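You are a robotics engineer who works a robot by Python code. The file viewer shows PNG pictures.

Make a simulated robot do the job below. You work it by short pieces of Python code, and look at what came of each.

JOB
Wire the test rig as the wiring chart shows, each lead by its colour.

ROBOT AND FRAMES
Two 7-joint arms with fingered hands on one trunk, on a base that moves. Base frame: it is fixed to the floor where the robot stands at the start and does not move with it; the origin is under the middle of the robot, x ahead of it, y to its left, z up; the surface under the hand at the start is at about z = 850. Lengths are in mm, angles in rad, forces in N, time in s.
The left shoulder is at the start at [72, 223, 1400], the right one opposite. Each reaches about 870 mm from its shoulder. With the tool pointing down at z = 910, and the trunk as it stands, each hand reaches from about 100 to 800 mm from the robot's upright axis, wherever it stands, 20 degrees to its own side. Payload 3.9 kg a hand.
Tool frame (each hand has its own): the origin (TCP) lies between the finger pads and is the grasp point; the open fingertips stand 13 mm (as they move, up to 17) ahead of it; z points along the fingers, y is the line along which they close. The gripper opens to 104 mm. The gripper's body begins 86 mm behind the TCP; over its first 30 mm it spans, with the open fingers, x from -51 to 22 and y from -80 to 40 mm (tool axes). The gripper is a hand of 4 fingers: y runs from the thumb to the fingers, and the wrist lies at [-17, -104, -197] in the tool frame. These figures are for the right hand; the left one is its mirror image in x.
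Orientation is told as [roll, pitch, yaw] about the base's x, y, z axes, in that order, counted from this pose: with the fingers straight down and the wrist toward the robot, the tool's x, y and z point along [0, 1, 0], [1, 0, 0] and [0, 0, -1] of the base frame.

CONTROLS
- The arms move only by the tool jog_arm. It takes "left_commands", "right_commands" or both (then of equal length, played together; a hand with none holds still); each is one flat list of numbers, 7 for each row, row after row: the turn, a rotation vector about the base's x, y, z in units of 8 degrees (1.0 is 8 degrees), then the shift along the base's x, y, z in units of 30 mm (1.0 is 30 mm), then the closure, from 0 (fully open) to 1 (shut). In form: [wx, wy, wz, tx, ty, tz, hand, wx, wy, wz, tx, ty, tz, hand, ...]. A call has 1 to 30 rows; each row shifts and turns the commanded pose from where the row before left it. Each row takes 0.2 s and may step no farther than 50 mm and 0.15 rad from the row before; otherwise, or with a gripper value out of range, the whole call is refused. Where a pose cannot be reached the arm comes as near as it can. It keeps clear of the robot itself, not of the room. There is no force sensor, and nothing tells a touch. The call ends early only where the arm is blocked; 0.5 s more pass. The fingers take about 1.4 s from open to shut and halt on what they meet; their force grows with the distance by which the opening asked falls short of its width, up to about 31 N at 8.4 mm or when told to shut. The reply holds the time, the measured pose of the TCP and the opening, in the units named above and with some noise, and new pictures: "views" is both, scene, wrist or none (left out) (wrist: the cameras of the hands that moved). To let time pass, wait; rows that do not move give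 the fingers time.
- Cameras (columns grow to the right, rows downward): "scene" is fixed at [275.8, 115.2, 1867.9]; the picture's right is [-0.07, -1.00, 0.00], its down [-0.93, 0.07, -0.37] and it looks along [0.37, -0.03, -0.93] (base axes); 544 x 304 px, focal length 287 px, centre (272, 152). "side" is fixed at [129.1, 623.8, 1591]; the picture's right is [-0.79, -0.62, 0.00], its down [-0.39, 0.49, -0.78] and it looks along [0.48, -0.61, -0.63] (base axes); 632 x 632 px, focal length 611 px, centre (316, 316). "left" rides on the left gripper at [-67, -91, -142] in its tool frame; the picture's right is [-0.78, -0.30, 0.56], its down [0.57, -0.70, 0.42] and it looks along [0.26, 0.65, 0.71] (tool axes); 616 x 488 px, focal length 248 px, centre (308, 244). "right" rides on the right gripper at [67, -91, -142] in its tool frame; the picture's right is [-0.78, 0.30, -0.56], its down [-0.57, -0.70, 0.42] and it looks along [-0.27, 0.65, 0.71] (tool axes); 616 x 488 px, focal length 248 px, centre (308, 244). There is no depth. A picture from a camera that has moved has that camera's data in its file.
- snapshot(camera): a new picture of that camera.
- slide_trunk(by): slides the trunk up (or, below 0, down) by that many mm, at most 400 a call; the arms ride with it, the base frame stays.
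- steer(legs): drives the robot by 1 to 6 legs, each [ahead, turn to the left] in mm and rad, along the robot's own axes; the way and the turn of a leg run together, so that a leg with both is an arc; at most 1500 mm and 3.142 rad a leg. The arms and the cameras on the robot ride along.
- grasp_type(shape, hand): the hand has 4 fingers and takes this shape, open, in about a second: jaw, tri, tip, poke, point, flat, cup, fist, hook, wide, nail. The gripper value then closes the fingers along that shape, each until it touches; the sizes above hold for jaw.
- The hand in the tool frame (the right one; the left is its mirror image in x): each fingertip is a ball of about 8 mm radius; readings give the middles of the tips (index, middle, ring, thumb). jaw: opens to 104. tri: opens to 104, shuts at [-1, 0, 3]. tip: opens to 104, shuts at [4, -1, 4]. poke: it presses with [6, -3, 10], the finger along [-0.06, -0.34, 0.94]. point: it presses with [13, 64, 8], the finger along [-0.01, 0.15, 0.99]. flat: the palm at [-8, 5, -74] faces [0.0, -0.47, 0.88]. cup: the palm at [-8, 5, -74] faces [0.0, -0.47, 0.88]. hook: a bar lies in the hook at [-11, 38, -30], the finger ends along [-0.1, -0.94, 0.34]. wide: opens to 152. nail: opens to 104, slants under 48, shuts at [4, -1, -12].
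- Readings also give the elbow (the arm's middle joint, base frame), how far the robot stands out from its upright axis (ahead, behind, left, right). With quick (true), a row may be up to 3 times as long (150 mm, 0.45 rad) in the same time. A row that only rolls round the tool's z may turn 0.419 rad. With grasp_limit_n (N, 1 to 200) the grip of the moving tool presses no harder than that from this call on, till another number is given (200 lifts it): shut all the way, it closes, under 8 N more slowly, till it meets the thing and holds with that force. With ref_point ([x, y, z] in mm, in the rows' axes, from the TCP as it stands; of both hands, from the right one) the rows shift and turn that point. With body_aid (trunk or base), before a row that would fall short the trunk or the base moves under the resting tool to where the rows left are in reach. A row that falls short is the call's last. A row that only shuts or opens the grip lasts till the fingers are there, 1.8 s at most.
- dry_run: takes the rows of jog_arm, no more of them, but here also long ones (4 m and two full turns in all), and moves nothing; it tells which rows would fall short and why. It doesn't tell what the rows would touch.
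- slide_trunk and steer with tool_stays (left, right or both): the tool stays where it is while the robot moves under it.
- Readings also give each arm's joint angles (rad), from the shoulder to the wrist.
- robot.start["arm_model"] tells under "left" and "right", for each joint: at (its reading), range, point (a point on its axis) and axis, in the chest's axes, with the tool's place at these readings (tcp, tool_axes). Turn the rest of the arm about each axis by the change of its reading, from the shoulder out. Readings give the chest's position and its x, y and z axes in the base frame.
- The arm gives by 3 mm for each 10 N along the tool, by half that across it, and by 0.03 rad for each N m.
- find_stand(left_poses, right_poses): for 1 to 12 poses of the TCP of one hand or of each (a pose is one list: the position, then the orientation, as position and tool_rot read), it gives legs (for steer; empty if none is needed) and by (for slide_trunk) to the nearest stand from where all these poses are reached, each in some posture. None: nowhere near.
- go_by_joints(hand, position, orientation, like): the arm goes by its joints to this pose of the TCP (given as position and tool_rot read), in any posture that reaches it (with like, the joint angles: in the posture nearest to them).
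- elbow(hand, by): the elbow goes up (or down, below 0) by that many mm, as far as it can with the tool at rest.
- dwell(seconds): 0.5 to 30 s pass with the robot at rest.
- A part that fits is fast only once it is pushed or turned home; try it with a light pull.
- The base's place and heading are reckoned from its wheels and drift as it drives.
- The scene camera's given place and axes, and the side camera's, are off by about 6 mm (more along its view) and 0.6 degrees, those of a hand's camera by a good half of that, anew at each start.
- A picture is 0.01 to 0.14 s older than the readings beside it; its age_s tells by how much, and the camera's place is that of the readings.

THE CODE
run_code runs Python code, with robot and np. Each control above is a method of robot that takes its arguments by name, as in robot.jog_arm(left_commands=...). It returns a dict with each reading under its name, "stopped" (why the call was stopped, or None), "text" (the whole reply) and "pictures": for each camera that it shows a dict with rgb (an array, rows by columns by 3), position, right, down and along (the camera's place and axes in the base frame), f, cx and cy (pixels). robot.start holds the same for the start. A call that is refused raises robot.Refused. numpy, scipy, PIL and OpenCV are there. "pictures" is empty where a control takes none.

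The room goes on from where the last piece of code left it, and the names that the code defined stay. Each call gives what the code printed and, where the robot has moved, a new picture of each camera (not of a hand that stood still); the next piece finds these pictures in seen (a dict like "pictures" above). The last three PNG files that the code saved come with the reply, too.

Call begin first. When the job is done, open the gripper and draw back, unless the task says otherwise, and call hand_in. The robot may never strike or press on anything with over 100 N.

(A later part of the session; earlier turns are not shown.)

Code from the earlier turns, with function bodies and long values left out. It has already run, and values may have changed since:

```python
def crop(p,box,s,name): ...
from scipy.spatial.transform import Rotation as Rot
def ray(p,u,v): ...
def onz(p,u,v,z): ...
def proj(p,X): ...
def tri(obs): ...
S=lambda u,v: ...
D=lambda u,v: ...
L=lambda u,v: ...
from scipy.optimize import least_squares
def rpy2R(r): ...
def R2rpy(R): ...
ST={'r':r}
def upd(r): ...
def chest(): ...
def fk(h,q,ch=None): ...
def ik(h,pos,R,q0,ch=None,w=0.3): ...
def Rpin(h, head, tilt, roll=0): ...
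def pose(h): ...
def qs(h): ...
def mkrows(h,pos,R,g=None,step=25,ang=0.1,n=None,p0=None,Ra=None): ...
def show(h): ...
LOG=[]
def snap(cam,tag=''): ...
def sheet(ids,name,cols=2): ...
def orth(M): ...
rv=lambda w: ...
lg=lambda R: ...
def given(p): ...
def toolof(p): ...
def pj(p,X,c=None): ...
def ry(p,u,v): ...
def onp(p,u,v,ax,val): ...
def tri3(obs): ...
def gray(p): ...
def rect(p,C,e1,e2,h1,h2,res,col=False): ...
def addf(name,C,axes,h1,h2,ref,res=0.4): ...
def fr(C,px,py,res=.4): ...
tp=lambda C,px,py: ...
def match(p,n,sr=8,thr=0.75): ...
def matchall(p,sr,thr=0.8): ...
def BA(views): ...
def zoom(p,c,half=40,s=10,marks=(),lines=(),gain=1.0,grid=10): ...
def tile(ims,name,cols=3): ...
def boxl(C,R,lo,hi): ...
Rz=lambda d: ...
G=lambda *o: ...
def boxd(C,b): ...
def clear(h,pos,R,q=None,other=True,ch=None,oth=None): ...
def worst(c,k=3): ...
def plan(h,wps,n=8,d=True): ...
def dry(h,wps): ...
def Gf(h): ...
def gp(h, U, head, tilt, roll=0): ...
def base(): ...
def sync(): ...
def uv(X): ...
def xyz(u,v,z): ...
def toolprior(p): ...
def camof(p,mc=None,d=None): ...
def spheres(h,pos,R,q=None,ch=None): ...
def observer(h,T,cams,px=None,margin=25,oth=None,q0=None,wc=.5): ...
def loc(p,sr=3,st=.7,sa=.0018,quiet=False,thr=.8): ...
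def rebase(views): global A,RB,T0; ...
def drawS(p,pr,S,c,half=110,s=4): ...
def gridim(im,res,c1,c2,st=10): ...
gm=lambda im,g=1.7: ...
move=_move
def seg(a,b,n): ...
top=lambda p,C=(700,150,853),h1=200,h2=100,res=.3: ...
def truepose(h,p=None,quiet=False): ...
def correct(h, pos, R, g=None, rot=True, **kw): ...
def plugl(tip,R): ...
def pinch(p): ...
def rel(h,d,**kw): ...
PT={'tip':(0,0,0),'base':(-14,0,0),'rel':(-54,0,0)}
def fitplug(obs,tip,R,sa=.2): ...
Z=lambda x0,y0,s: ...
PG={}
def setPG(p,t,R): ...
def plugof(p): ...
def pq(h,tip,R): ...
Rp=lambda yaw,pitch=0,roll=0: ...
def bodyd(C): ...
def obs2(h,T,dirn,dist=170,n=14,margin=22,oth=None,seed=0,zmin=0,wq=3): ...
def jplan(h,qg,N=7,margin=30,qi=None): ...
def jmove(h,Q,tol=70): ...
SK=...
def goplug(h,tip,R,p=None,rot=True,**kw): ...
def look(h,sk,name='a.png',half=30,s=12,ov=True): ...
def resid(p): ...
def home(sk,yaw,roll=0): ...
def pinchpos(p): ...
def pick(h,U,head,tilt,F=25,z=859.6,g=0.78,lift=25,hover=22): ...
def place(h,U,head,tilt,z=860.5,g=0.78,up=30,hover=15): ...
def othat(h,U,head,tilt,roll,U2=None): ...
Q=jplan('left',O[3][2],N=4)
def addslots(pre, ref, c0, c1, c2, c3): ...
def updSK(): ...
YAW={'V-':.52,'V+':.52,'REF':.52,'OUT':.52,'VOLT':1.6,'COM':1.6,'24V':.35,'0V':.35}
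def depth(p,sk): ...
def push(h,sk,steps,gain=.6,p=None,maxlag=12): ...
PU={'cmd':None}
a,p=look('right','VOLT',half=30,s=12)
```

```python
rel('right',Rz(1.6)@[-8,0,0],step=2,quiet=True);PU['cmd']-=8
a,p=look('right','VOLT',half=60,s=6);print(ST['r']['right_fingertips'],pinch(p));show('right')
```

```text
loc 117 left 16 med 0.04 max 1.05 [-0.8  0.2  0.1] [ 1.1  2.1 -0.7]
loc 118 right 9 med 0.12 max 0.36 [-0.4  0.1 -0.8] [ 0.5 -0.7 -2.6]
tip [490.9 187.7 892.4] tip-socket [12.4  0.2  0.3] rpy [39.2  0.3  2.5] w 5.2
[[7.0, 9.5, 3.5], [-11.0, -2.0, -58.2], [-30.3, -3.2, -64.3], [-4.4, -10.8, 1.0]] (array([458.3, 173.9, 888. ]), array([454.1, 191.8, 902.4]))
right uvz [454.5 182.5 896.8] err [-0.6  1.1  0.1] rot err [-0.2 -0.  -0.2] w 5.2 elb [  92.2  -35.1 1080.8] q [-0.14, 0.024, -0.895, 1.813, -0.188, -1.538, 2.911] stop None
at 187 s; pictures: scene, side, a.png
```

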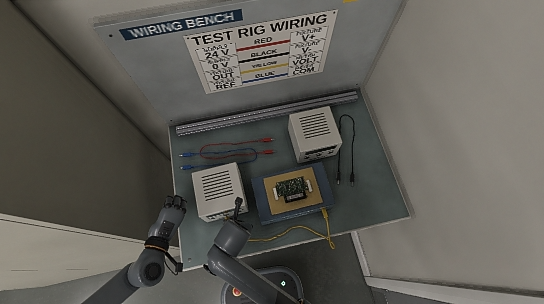

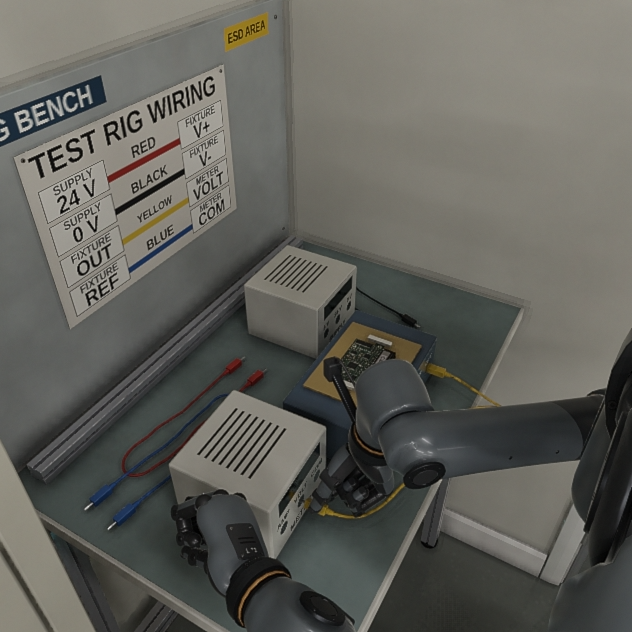

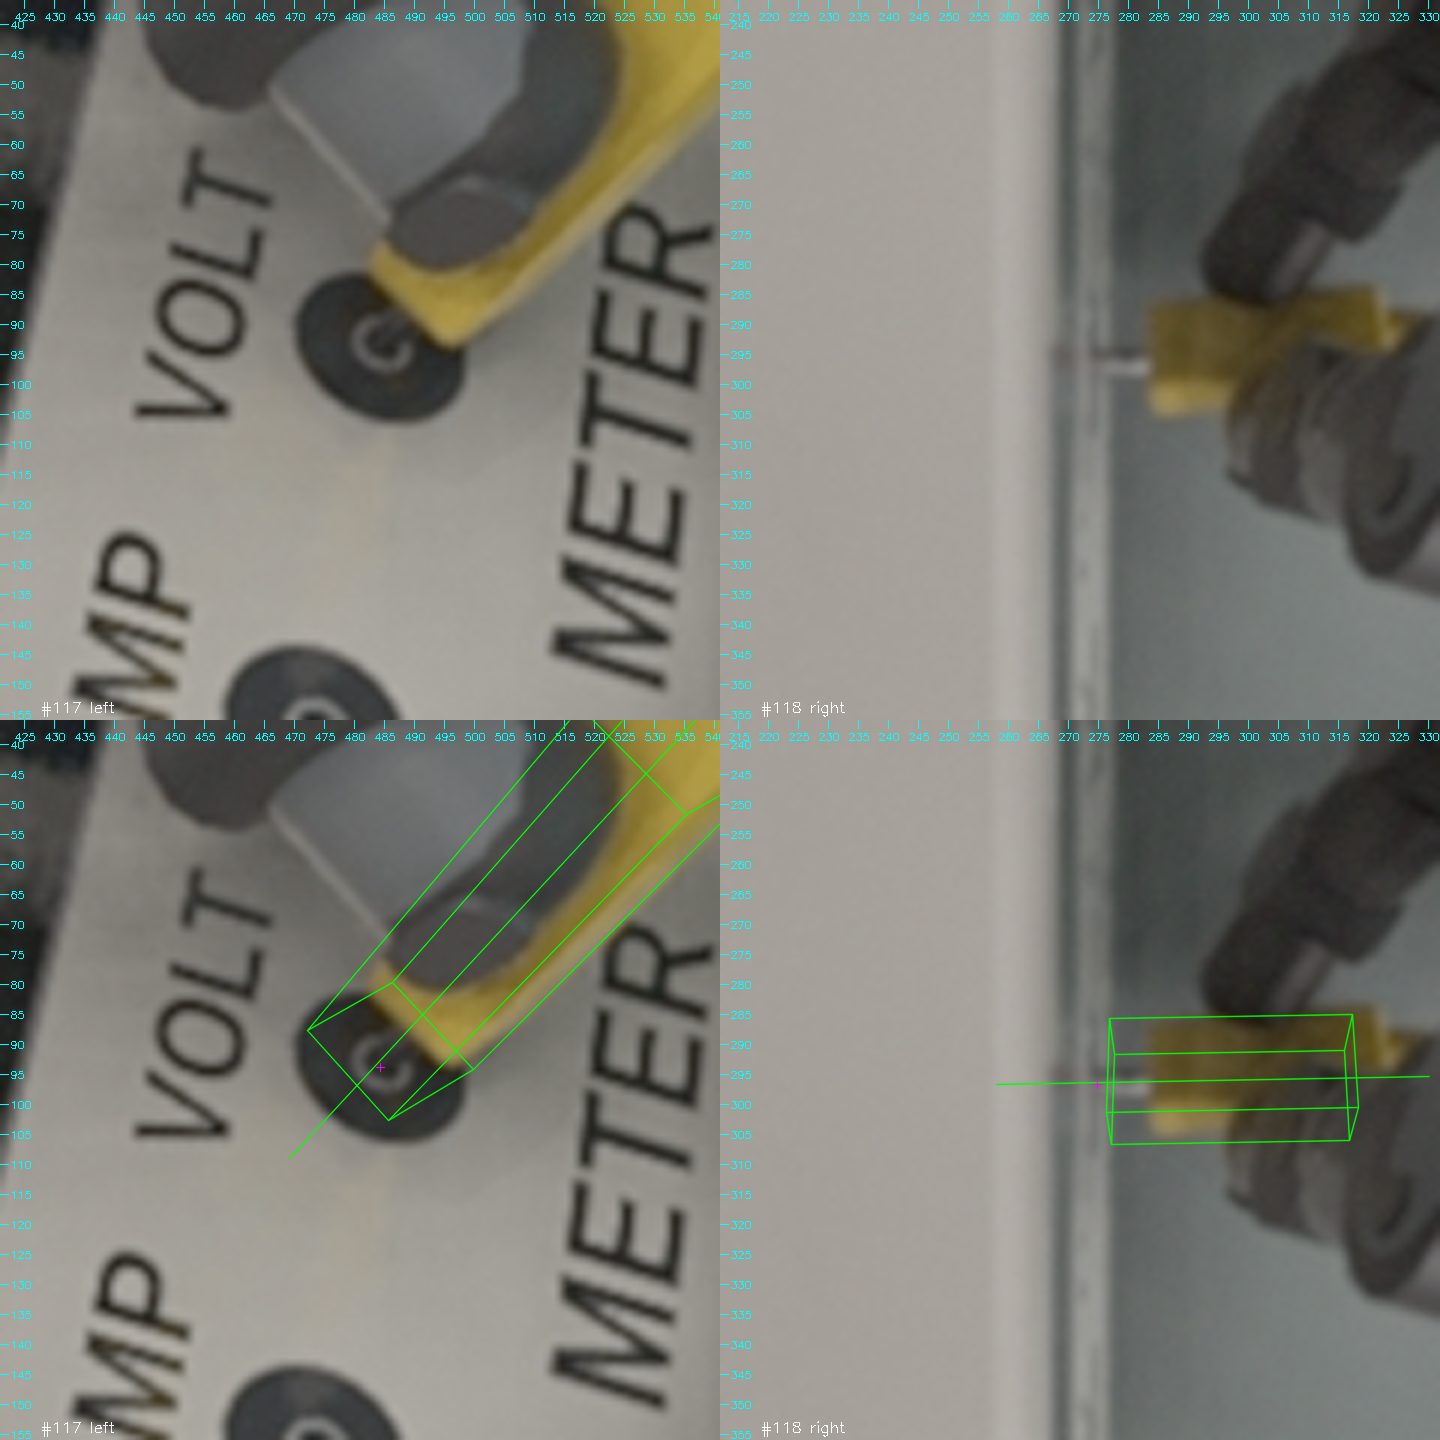

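```python
def fitplug(obs,tip,R,sa=.2):
    def one(p,k,u,v,t,Rr):
        if k in PT: return (pj(p,t+Rr@PT[k])-[u,v])/(.4 if k in('tip','base') else .7)
        a_,b_=(('tip','rel') if k=='axis' else ('f'+k,'r'+k));a_=pj(p,t+Rr@PT[a_]);b_=pj(p,t+Rr@PT[b_]);d=(b_-a_)/np.linalg.norm(b_-a_);e=np.array([u,v])-a_
        return np.array([d[0]*e[1]-d[1]*e[0]])/.5
    def f(x):
        Rr=R@rv(x[3:]);return np.r_[np.concatenate([one(*o,tip+x[:3],Rr) for o in obs]),x[:3]/20,x[3:]/sa]
    s=least_squares(f,np.zeros(6));x=s.x;t=tip+x[:3];Rr=R@rv(x[3:])
    print('plug tip',t,'roll,pitch(down+),yaw',Rot.from_matrix(Rr).as_euler('xyz',degrees=True),'res',[one(*o,t,Rr).round(1).tolist() for o in obs]);return t,Rr
t,R=plugof(p)
t,R=fitplug([(a,'flb',496.3,94.3),(a,'flt',482,79),(a,'lb',540,47),(a,'axis',484.8,93.3),(p,'base',283.3,296.3),(p,'frt',283.5,285.7),(p,'rrt',321,283.3),(p,'flb',284,305.5)],t,R,sa=.2)
print(t-SK['VOLT'],[R.T@(x-t) for x in pinch(p)])
tile([zoom(x,pj(x,t+R@[-25,0,0]),55,7,lines=plugl(t,R),gain=1.6,grid=10) for x in (a,p)],'a.png',2)
```

```text
plug tip [485.9 188.4 892. ] roll,pitch(down+),yaw [38.9 -1.   6.4] res [[-1.9, -0.2], [-1.4, 1.6], [-0.6], [-0.9], [1.1, -1.3], [-0.3, 0.1], [2.1, -1.3], [1.3, 0.1]]
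[ 7.4  0.9 -0.1] [array([-29.1, -11. ,   4.4]), array([-30.9,  12.3,   4.2])]
at 187 s; pictures: a.png
```

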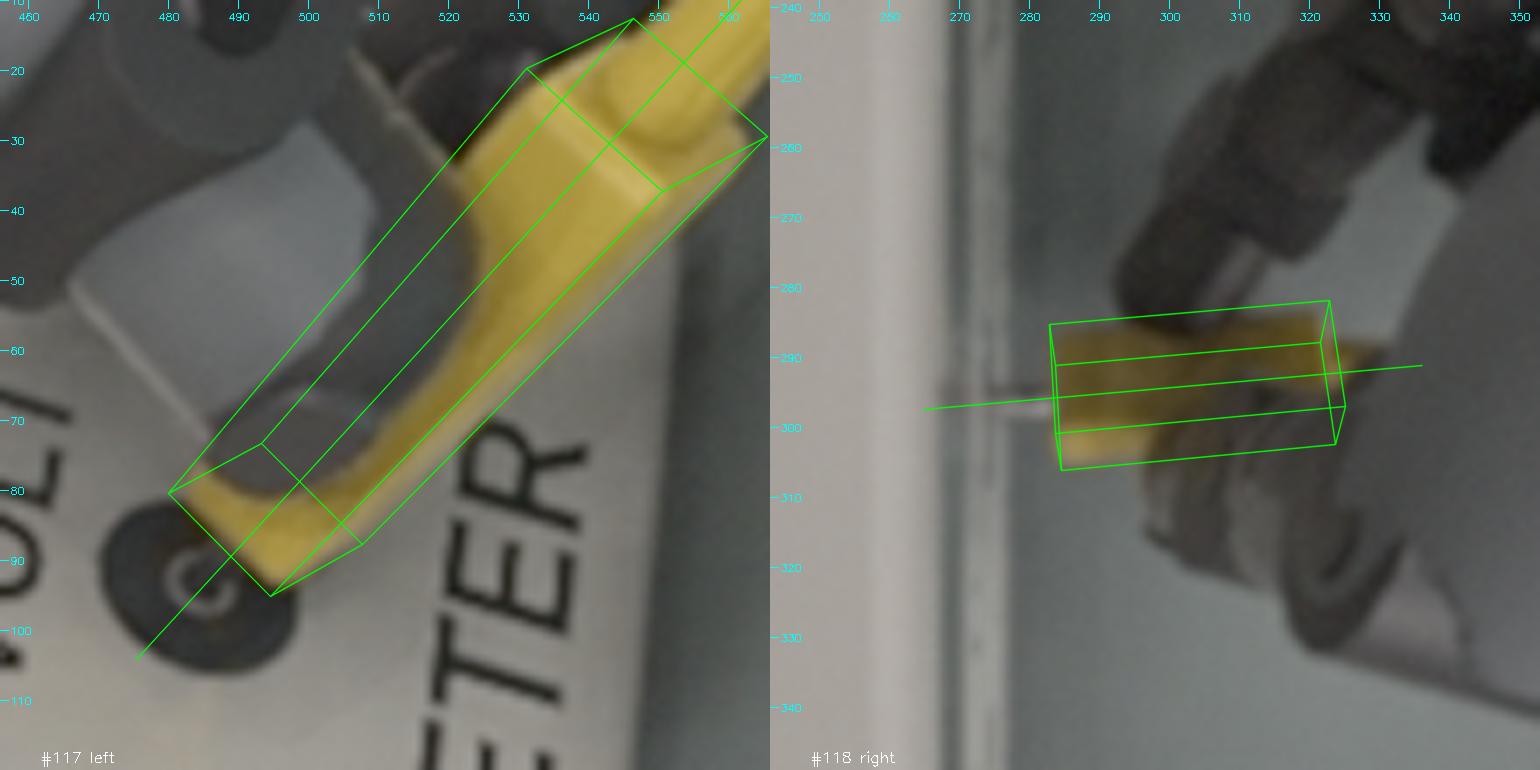

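```python
rel('right',(0,2.8,.8),step=1.5,quiet=True)
move('right',g=1.0,grasp_limit_n=200,n=3,quiet=True);print(ST['r']['right_grip_width'],ST['r']['right_fingertips'])
a,p=look('right','VOLT','a.png',half=45,s=8)
for k in range(2):
    rel('right',Rz(1.6)@[3,.3,0],step=1.5,quiet=True);PU['cmd']+=3
    p=loc(snap('right'),quiet=True);print(PU['cmd'],depth(p,'VOLT'),ST['r']['right_fingertips'])
a,p=look('right','VOLT','b.png',half=45,s=8)
```

```text
5.1 [[8.3, 9.6, 3.9], [-11.0, -2.0, -58.2], [-30.3, -3.2, -64.3], [-3.2, -9.2, 1.0]]
loc 119 left 15 med 0.03 max 0.35 [-0.6  0.   0. ] [ 1.3  1.8 -0.6]
loc 120 right 9 med 0.10 max 0.20 [ 0.4  0.5 -0.6] [-0.4 -0.6 -0.4]
tip [490.5 189.1 892.8] tip-socket [12.   1.6  0.7] rpy [39.1  0.4  2.4] w 5.1
16.86236857097795 [12.5  1.   0.4] [[8.3, 9.6, 3.9], [-11.0, -2.0, -58.2], [-30.3, -3.2, -64.3], [-4.8, -8.7, 1.2]]
19.86236857097795 [13.8  1.   0.1] [[8.3, 9.6, 3.9], [-11.0, -2.0, -58.2], [-30.3, -3.2, -64.3], [-4.8, -8.7, 1.2]]
loc 123 left 15 med 0.03 max 0.29 [ 1.  -0.3 -0. ] [0.2 0.2 0.2]
loc 124 right 9 med 0.11 max 0.24 [-0.7  0.7 -0.3] [-0.8 -1.3 -0.8]
tip [492.2 188.9 892.2] tip-socket [13.7  1.4  0.1] rpy [39.   0.6  2.5] w 5.2
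at 190 s; pictures: scene, side, a.png, b.png
```

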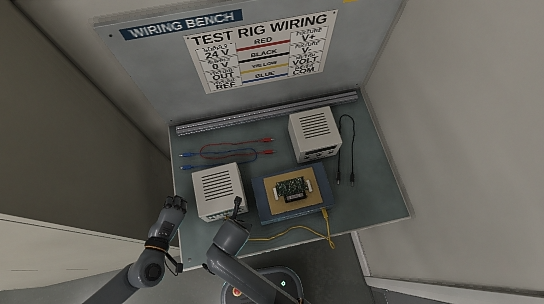

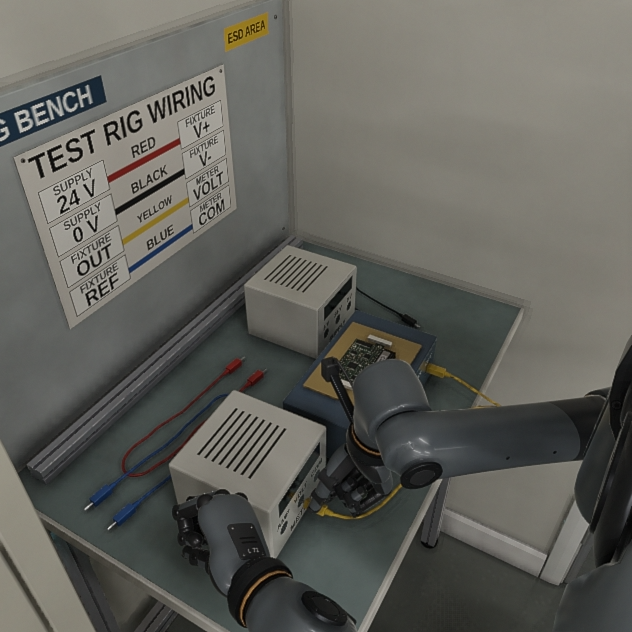

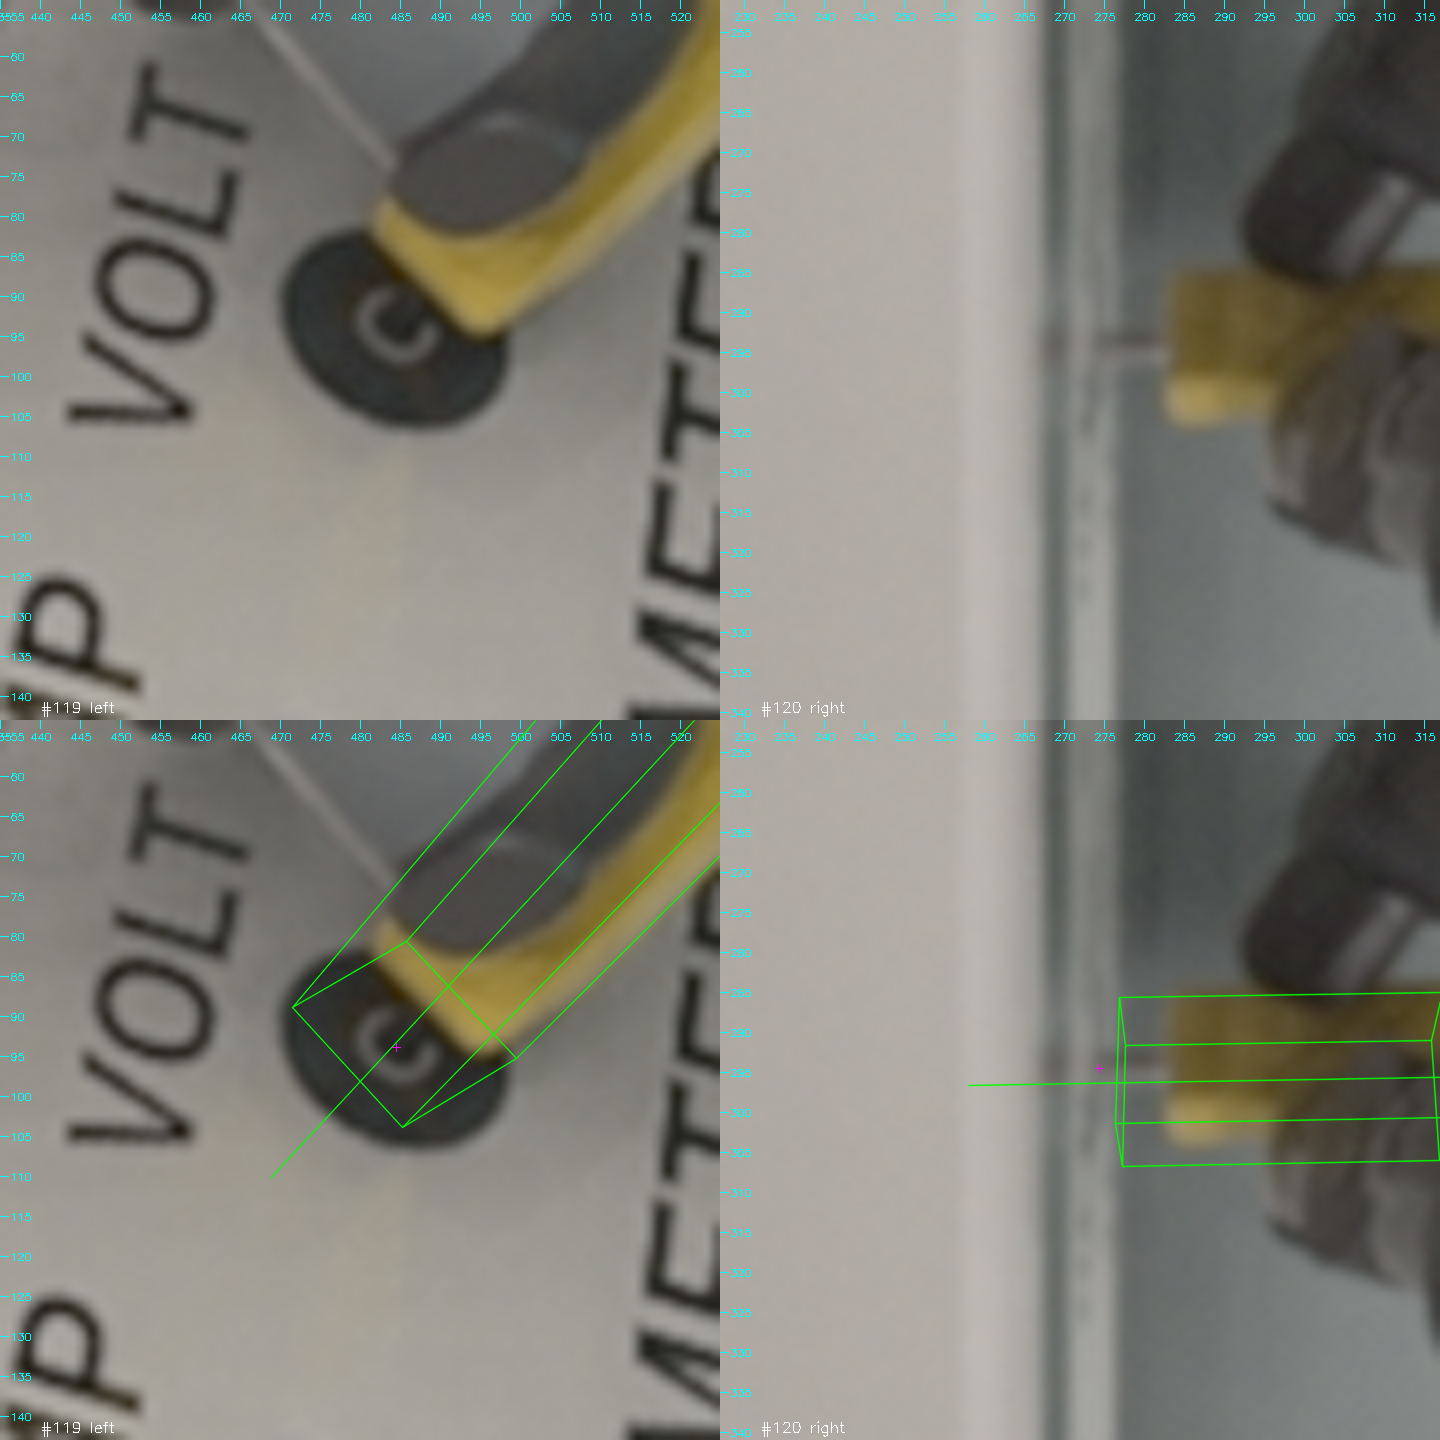

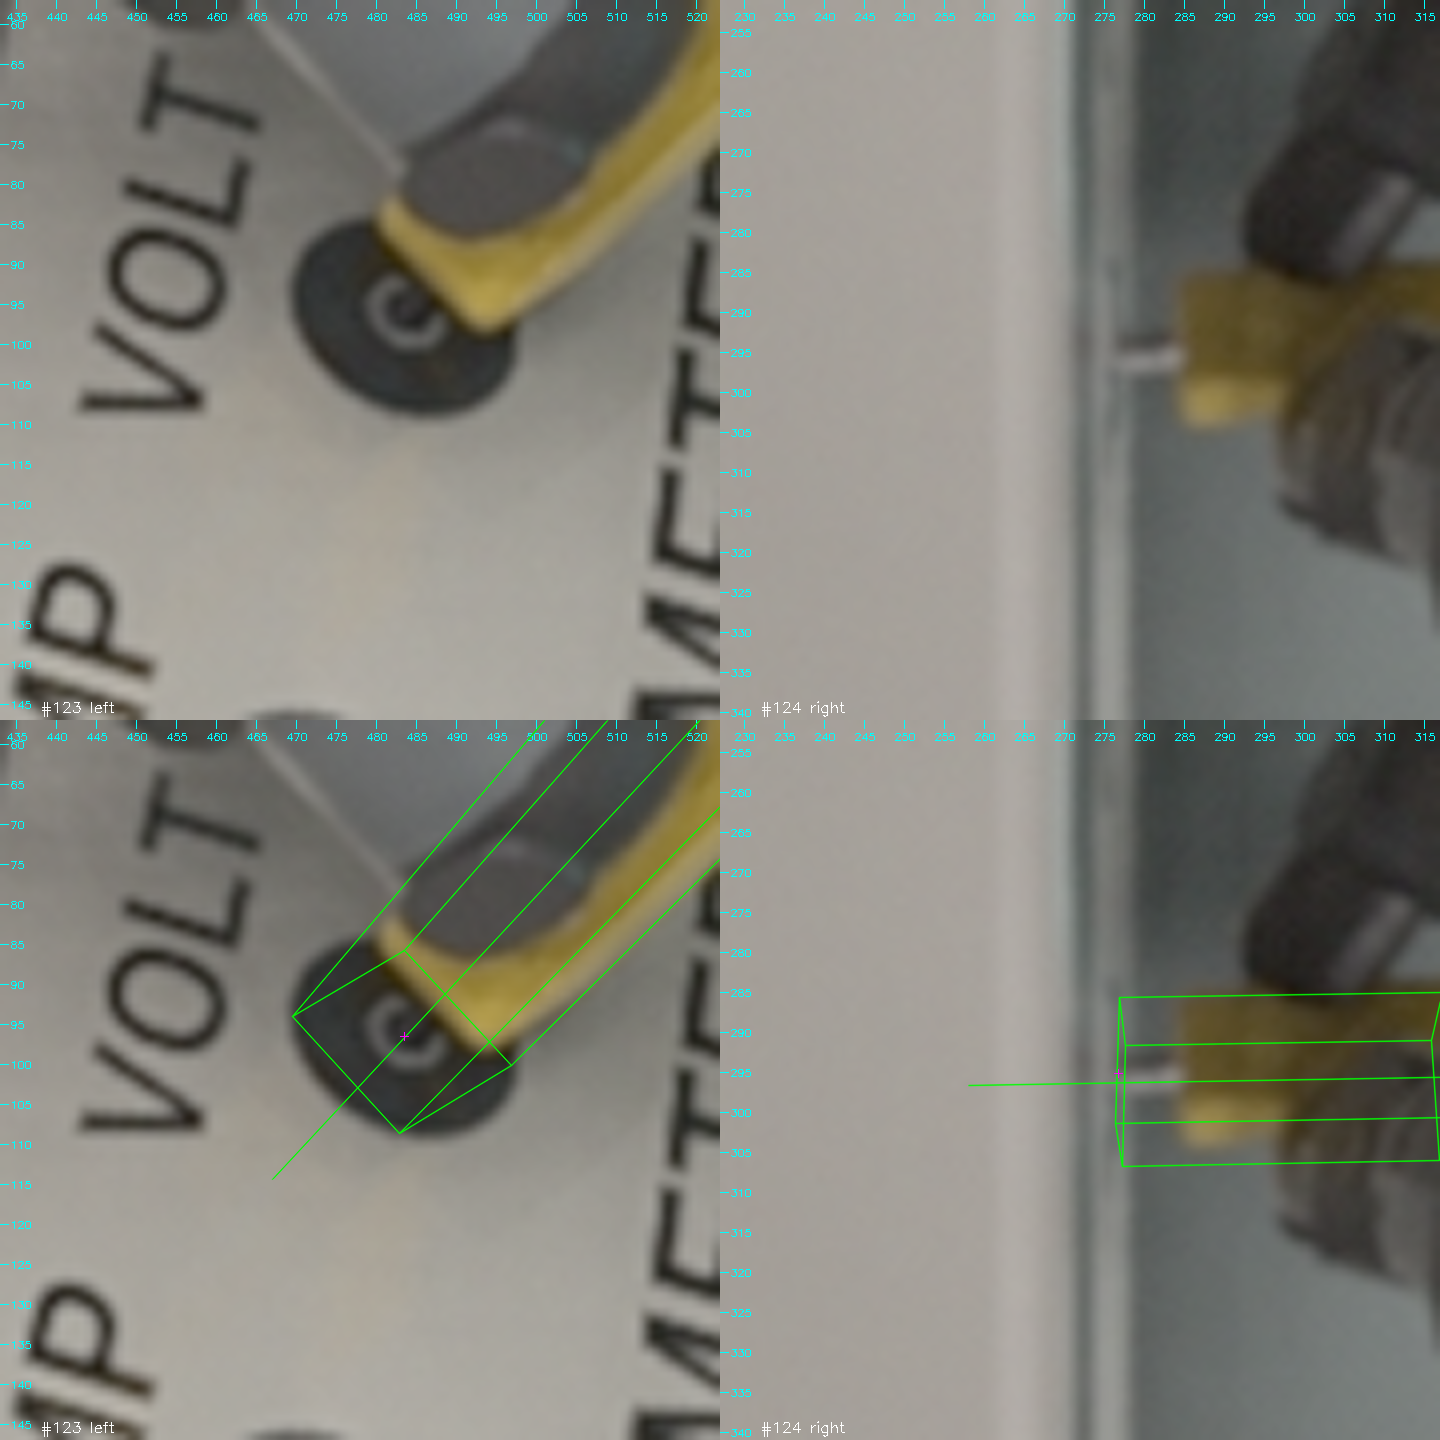

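```python
rel('right',(1,1.8,.8),step=1.5,quiet=True);PU['cmd']+=1
p=loc(snap('right'),quiet=True);print(PU['cmd'],depth(p,'VOLT'),ST['r']['right_fingertips'])
rel('right',Rz(1.6)@[2.5,.3,0],step=1.5,quiet=True);PU['cmd']+=2.5
a,p=look('right','VOLT','b.png',half=45,s=8);print(PU['cmd'],ST['r']['right_fingertips'])
```

```text
20.86236857097795 [14.9  1.8  0.5] [[8.3, 9.6, 3.9], [-11.0, -2.0, -58.2], [-30.3, -3.2, -64.3], [-2.9, -9.3, 0.8]]
loc 126 left 15 med 0.04 max 0.35 [0.7 0.6 0.4] [-0.3 -0.4  0.4]
loc 127 right 9 med 0.10 max 0.32 [-0.2 -0.1 -0.5] [ 0.1 -0.9 -2. ]
tip [497.2 190.2 892.8] tip-socket [18.7  2.7  0.7] rpy [39.   0.6  2.4] w 4.8
23.36236857097795 [[8.3, 9.6, 3.9], [-11.0, -2.0, -58.2], [-30.3, -3.2, -64.3], [-2.9, -9.3, 0.8]]
at 191 s; pictures: scene, right, side, b.png
```

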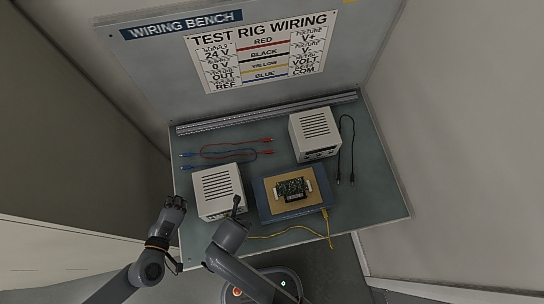

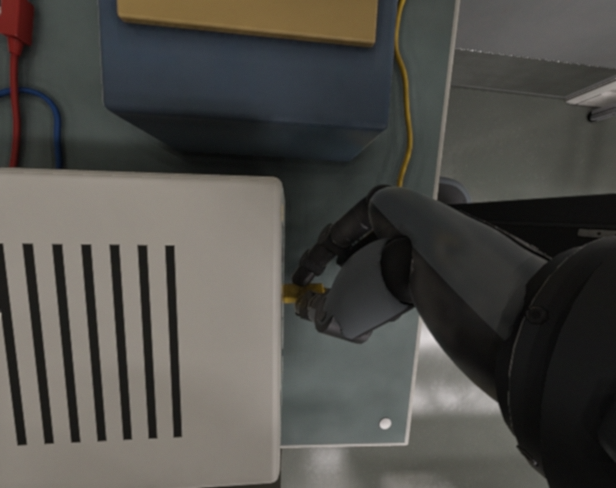

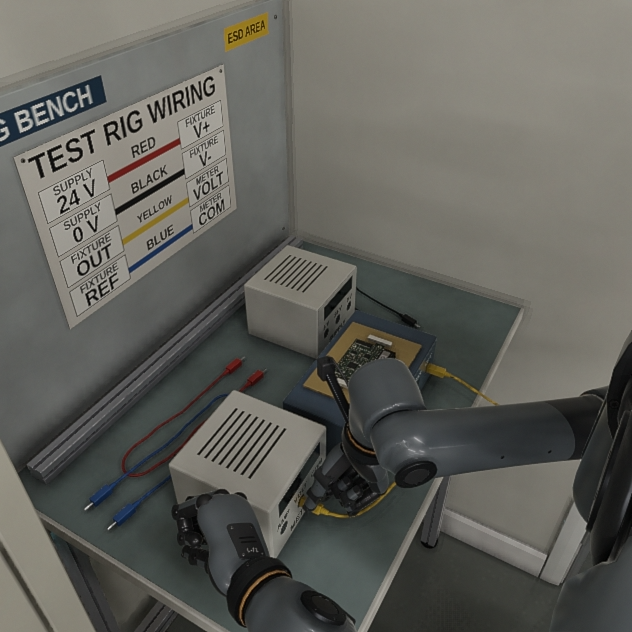

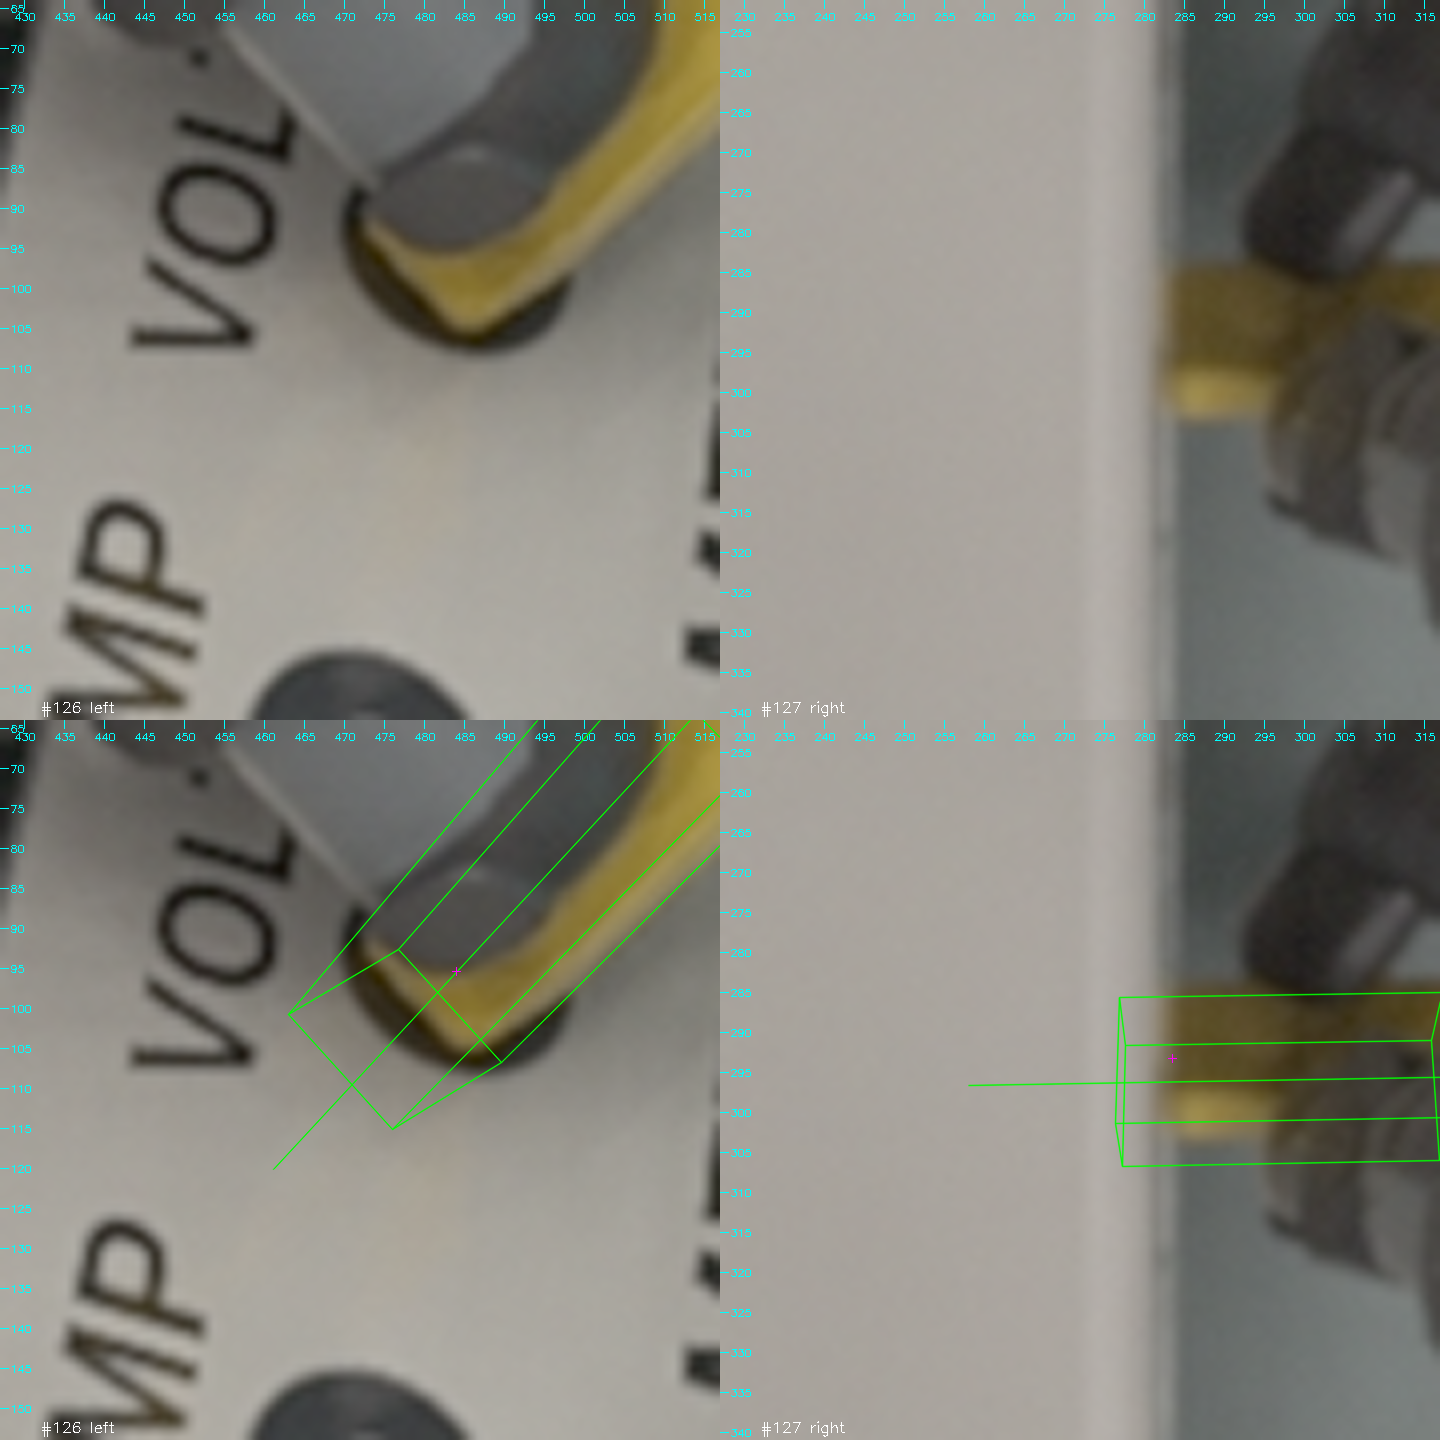

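```python
def finish(h,sk,extra=2.,back=None,out=(-10,0,30),g=0.8):
    Rk=Rz(YAW[sk])
    if extra:
        rel(h,Rk@[extra,0,0],step=1.5,quiet=True);PU['cmd']+=extra
    p=loc(snap(h),quiet=True);e=depth(p,sk);lag=PU['cmd']-e[0];print('pressed',e,'lag %.1f'%lag)
    rel(h,Rk@[-(lag if back is None else back),0,0],step=2,quiet=True);p=loc(snap(h),quiet=True);print('unloaded',depth(p,sk))
    rel(h,Rk@[-2.5,0,0],step=2,quiet=True);p=loc(snap(h),quiet=True);print('pulled 2.5',depth(p,sk))
    rel(h,Rk@[2,0,0],step=2,quiet=True)
    move(h,g=g,quiet=True);PU['cmd']=None
    if out is not None: rel(h,out,step=8,quiet=True)
def check(sk,roll,name='a.png',cams=('left','right')):
    V=[loc(snap(c)) for c in cams];t,R=home(sk,YAW[sk],roll)
    tile([zoom(x,pj(x,t+R@[-25,0,0]),50,7,gain=1.6) for x in V]+[zoom(x,pj(x,t+R@[-25,0,0]),50,7,lines=plugl(t,R),gain=1.6) for x in V],name,len(V));return V
finish('right','VOLT',out=(-14,-22,28))
V=check('VOLT',39)
```

```text
pressed [18.9  2.3  1. ] lag 6.4
unloaded [18.1  2.6  1.3]
pulled 2.5 [17.5  2.7  1.4]
loc 131 left 17 med 0.04 max 0.36 [ 0.1  1.  -0.2] [-0.2 -0.9  0.1]
loc 132 right 13 med 0.11 max 1.33 [-0.3  0.4 -0.4] [ 0.8 -0.2 -0.3]
at 197 s; pictures: scene, right, side, a.png
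```

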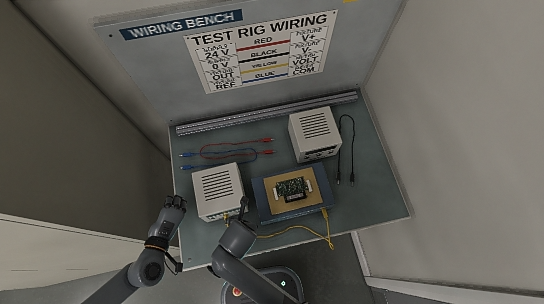

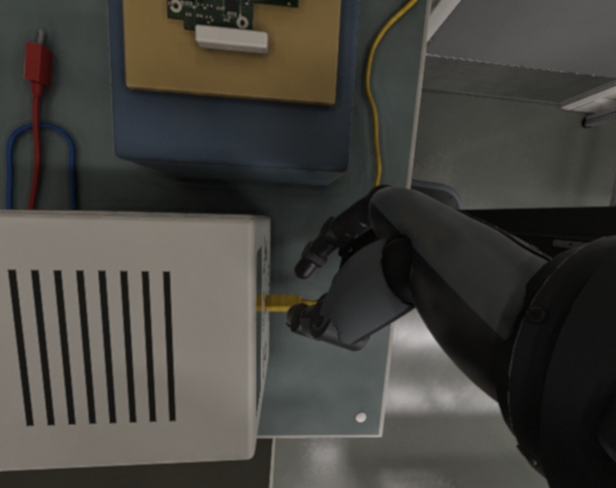

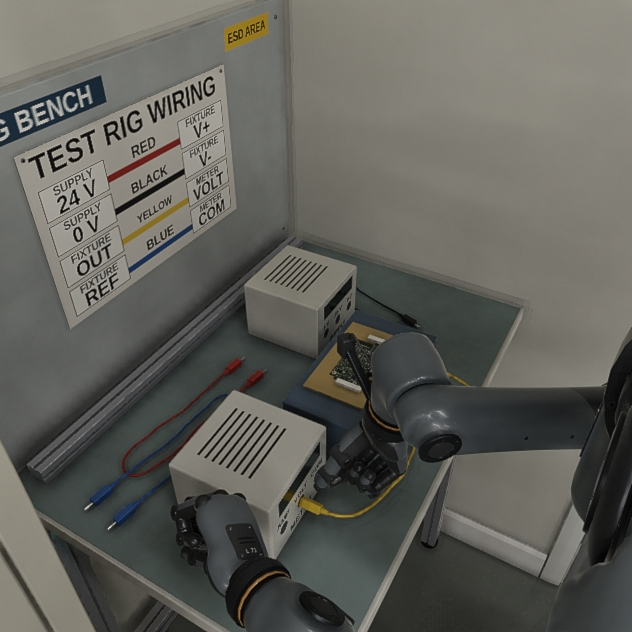

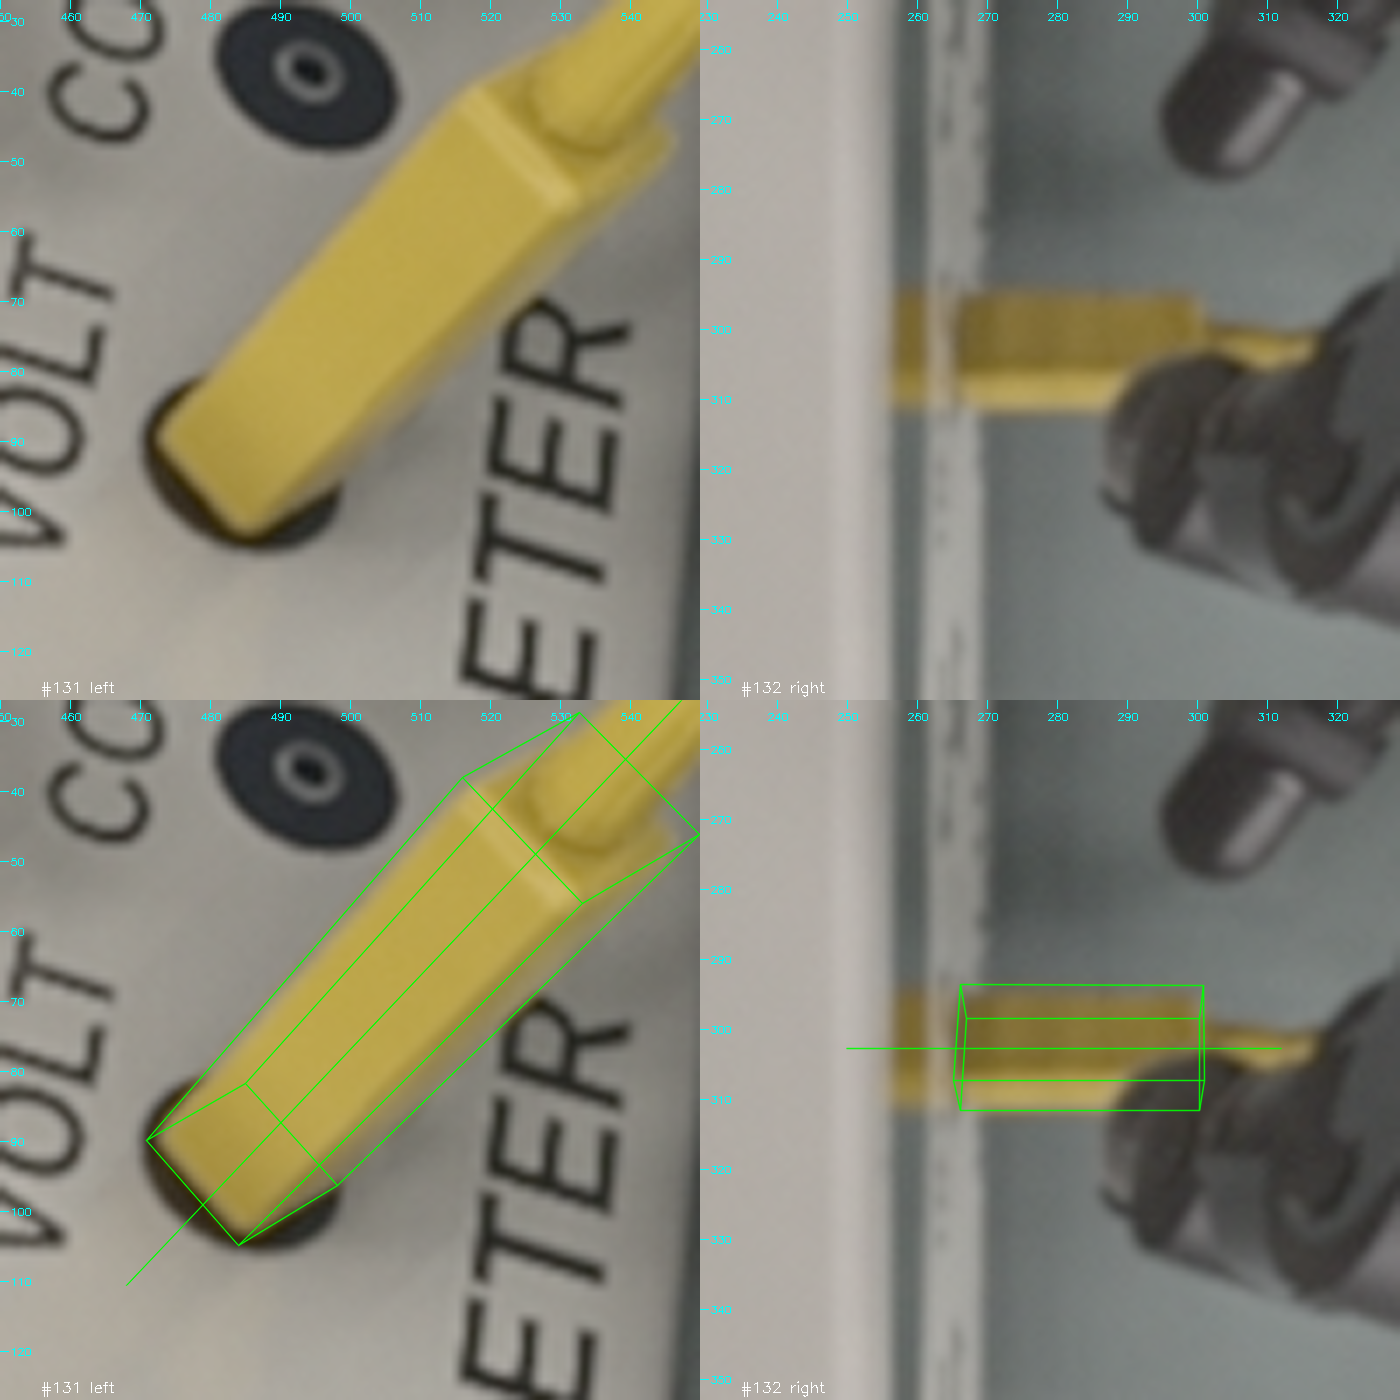

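```python
PGy=PG['right']
W=[gp('right',(430,120,1010),20,20,20),gp('right',(560,40,1030),60,10,0),gp('right',(683,-5,1000),76,10,0),gp('right',(683,-5,900),76,10,0)]
plan('right',W)
for w in W[:3]: move('right',*w,quiet=True)
jmove('left',Q[::-1])
p=loc(snap('right'))
tile([top(x,(700,10,862),80,70,.2) for x in (LOG[38],p)],'a.png',2)
```

```text
right q [-0.17, -0.04, -0.9, 2.1, -0.52, -1.99, 2.18] e 0.0 elb [  86.8  -18.7 1083.7] min clear [(18.7, 'fix', 7), (22.9, 'met', 1), (45.6, 'pcb', 9)]
right q [0.21, 0.29, -0.74, 2.0, -0.28, -1.75, 1.52] e 0.0 elb [ 194.7 -122.5 1098.4] min clear [(45.9, 'met', 0), (59.3, 'pcb', 0), (67.1, 'fix', 0)]
right q [0.43, 0.38, -0.61, 1.63, 0.04, -1.35, 1.24] e 0.0 elb [ 258.7 -148.1 1132.4] min clear [(59.8, 'pcb', 1), (70.3, 'sup', 29), (77.7, 'fix', 1)]
right q [0.39, 0.33, -0.69, 1.37, -0.04, -1.09, 1.33] e 0.0 elb [ 248.1 -134.4 1122. ] min clear [(22.2, 'sup', 31), (42.0, 'table', 0), (55.7, 'pcb', 35)]
every row is in reach
left uvz [407.4 293.6 904.5] err [-1.2 -1.4 -1.4] rot err [-0.2 -0.3 -0.3] w 10.5 elb [ 122.4  640.6 1231.7] q [-0.274, 1.127, -0.93, 2.143, -0.482, -0.529, 1.826] stop None
loc 133 right 4 med 0.05 max 0.11 [ 0.   0.9 -0.5] [-0.6 -0.1  0.5]
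at 208 s; pictures: scene, right, left, side, a.png
```

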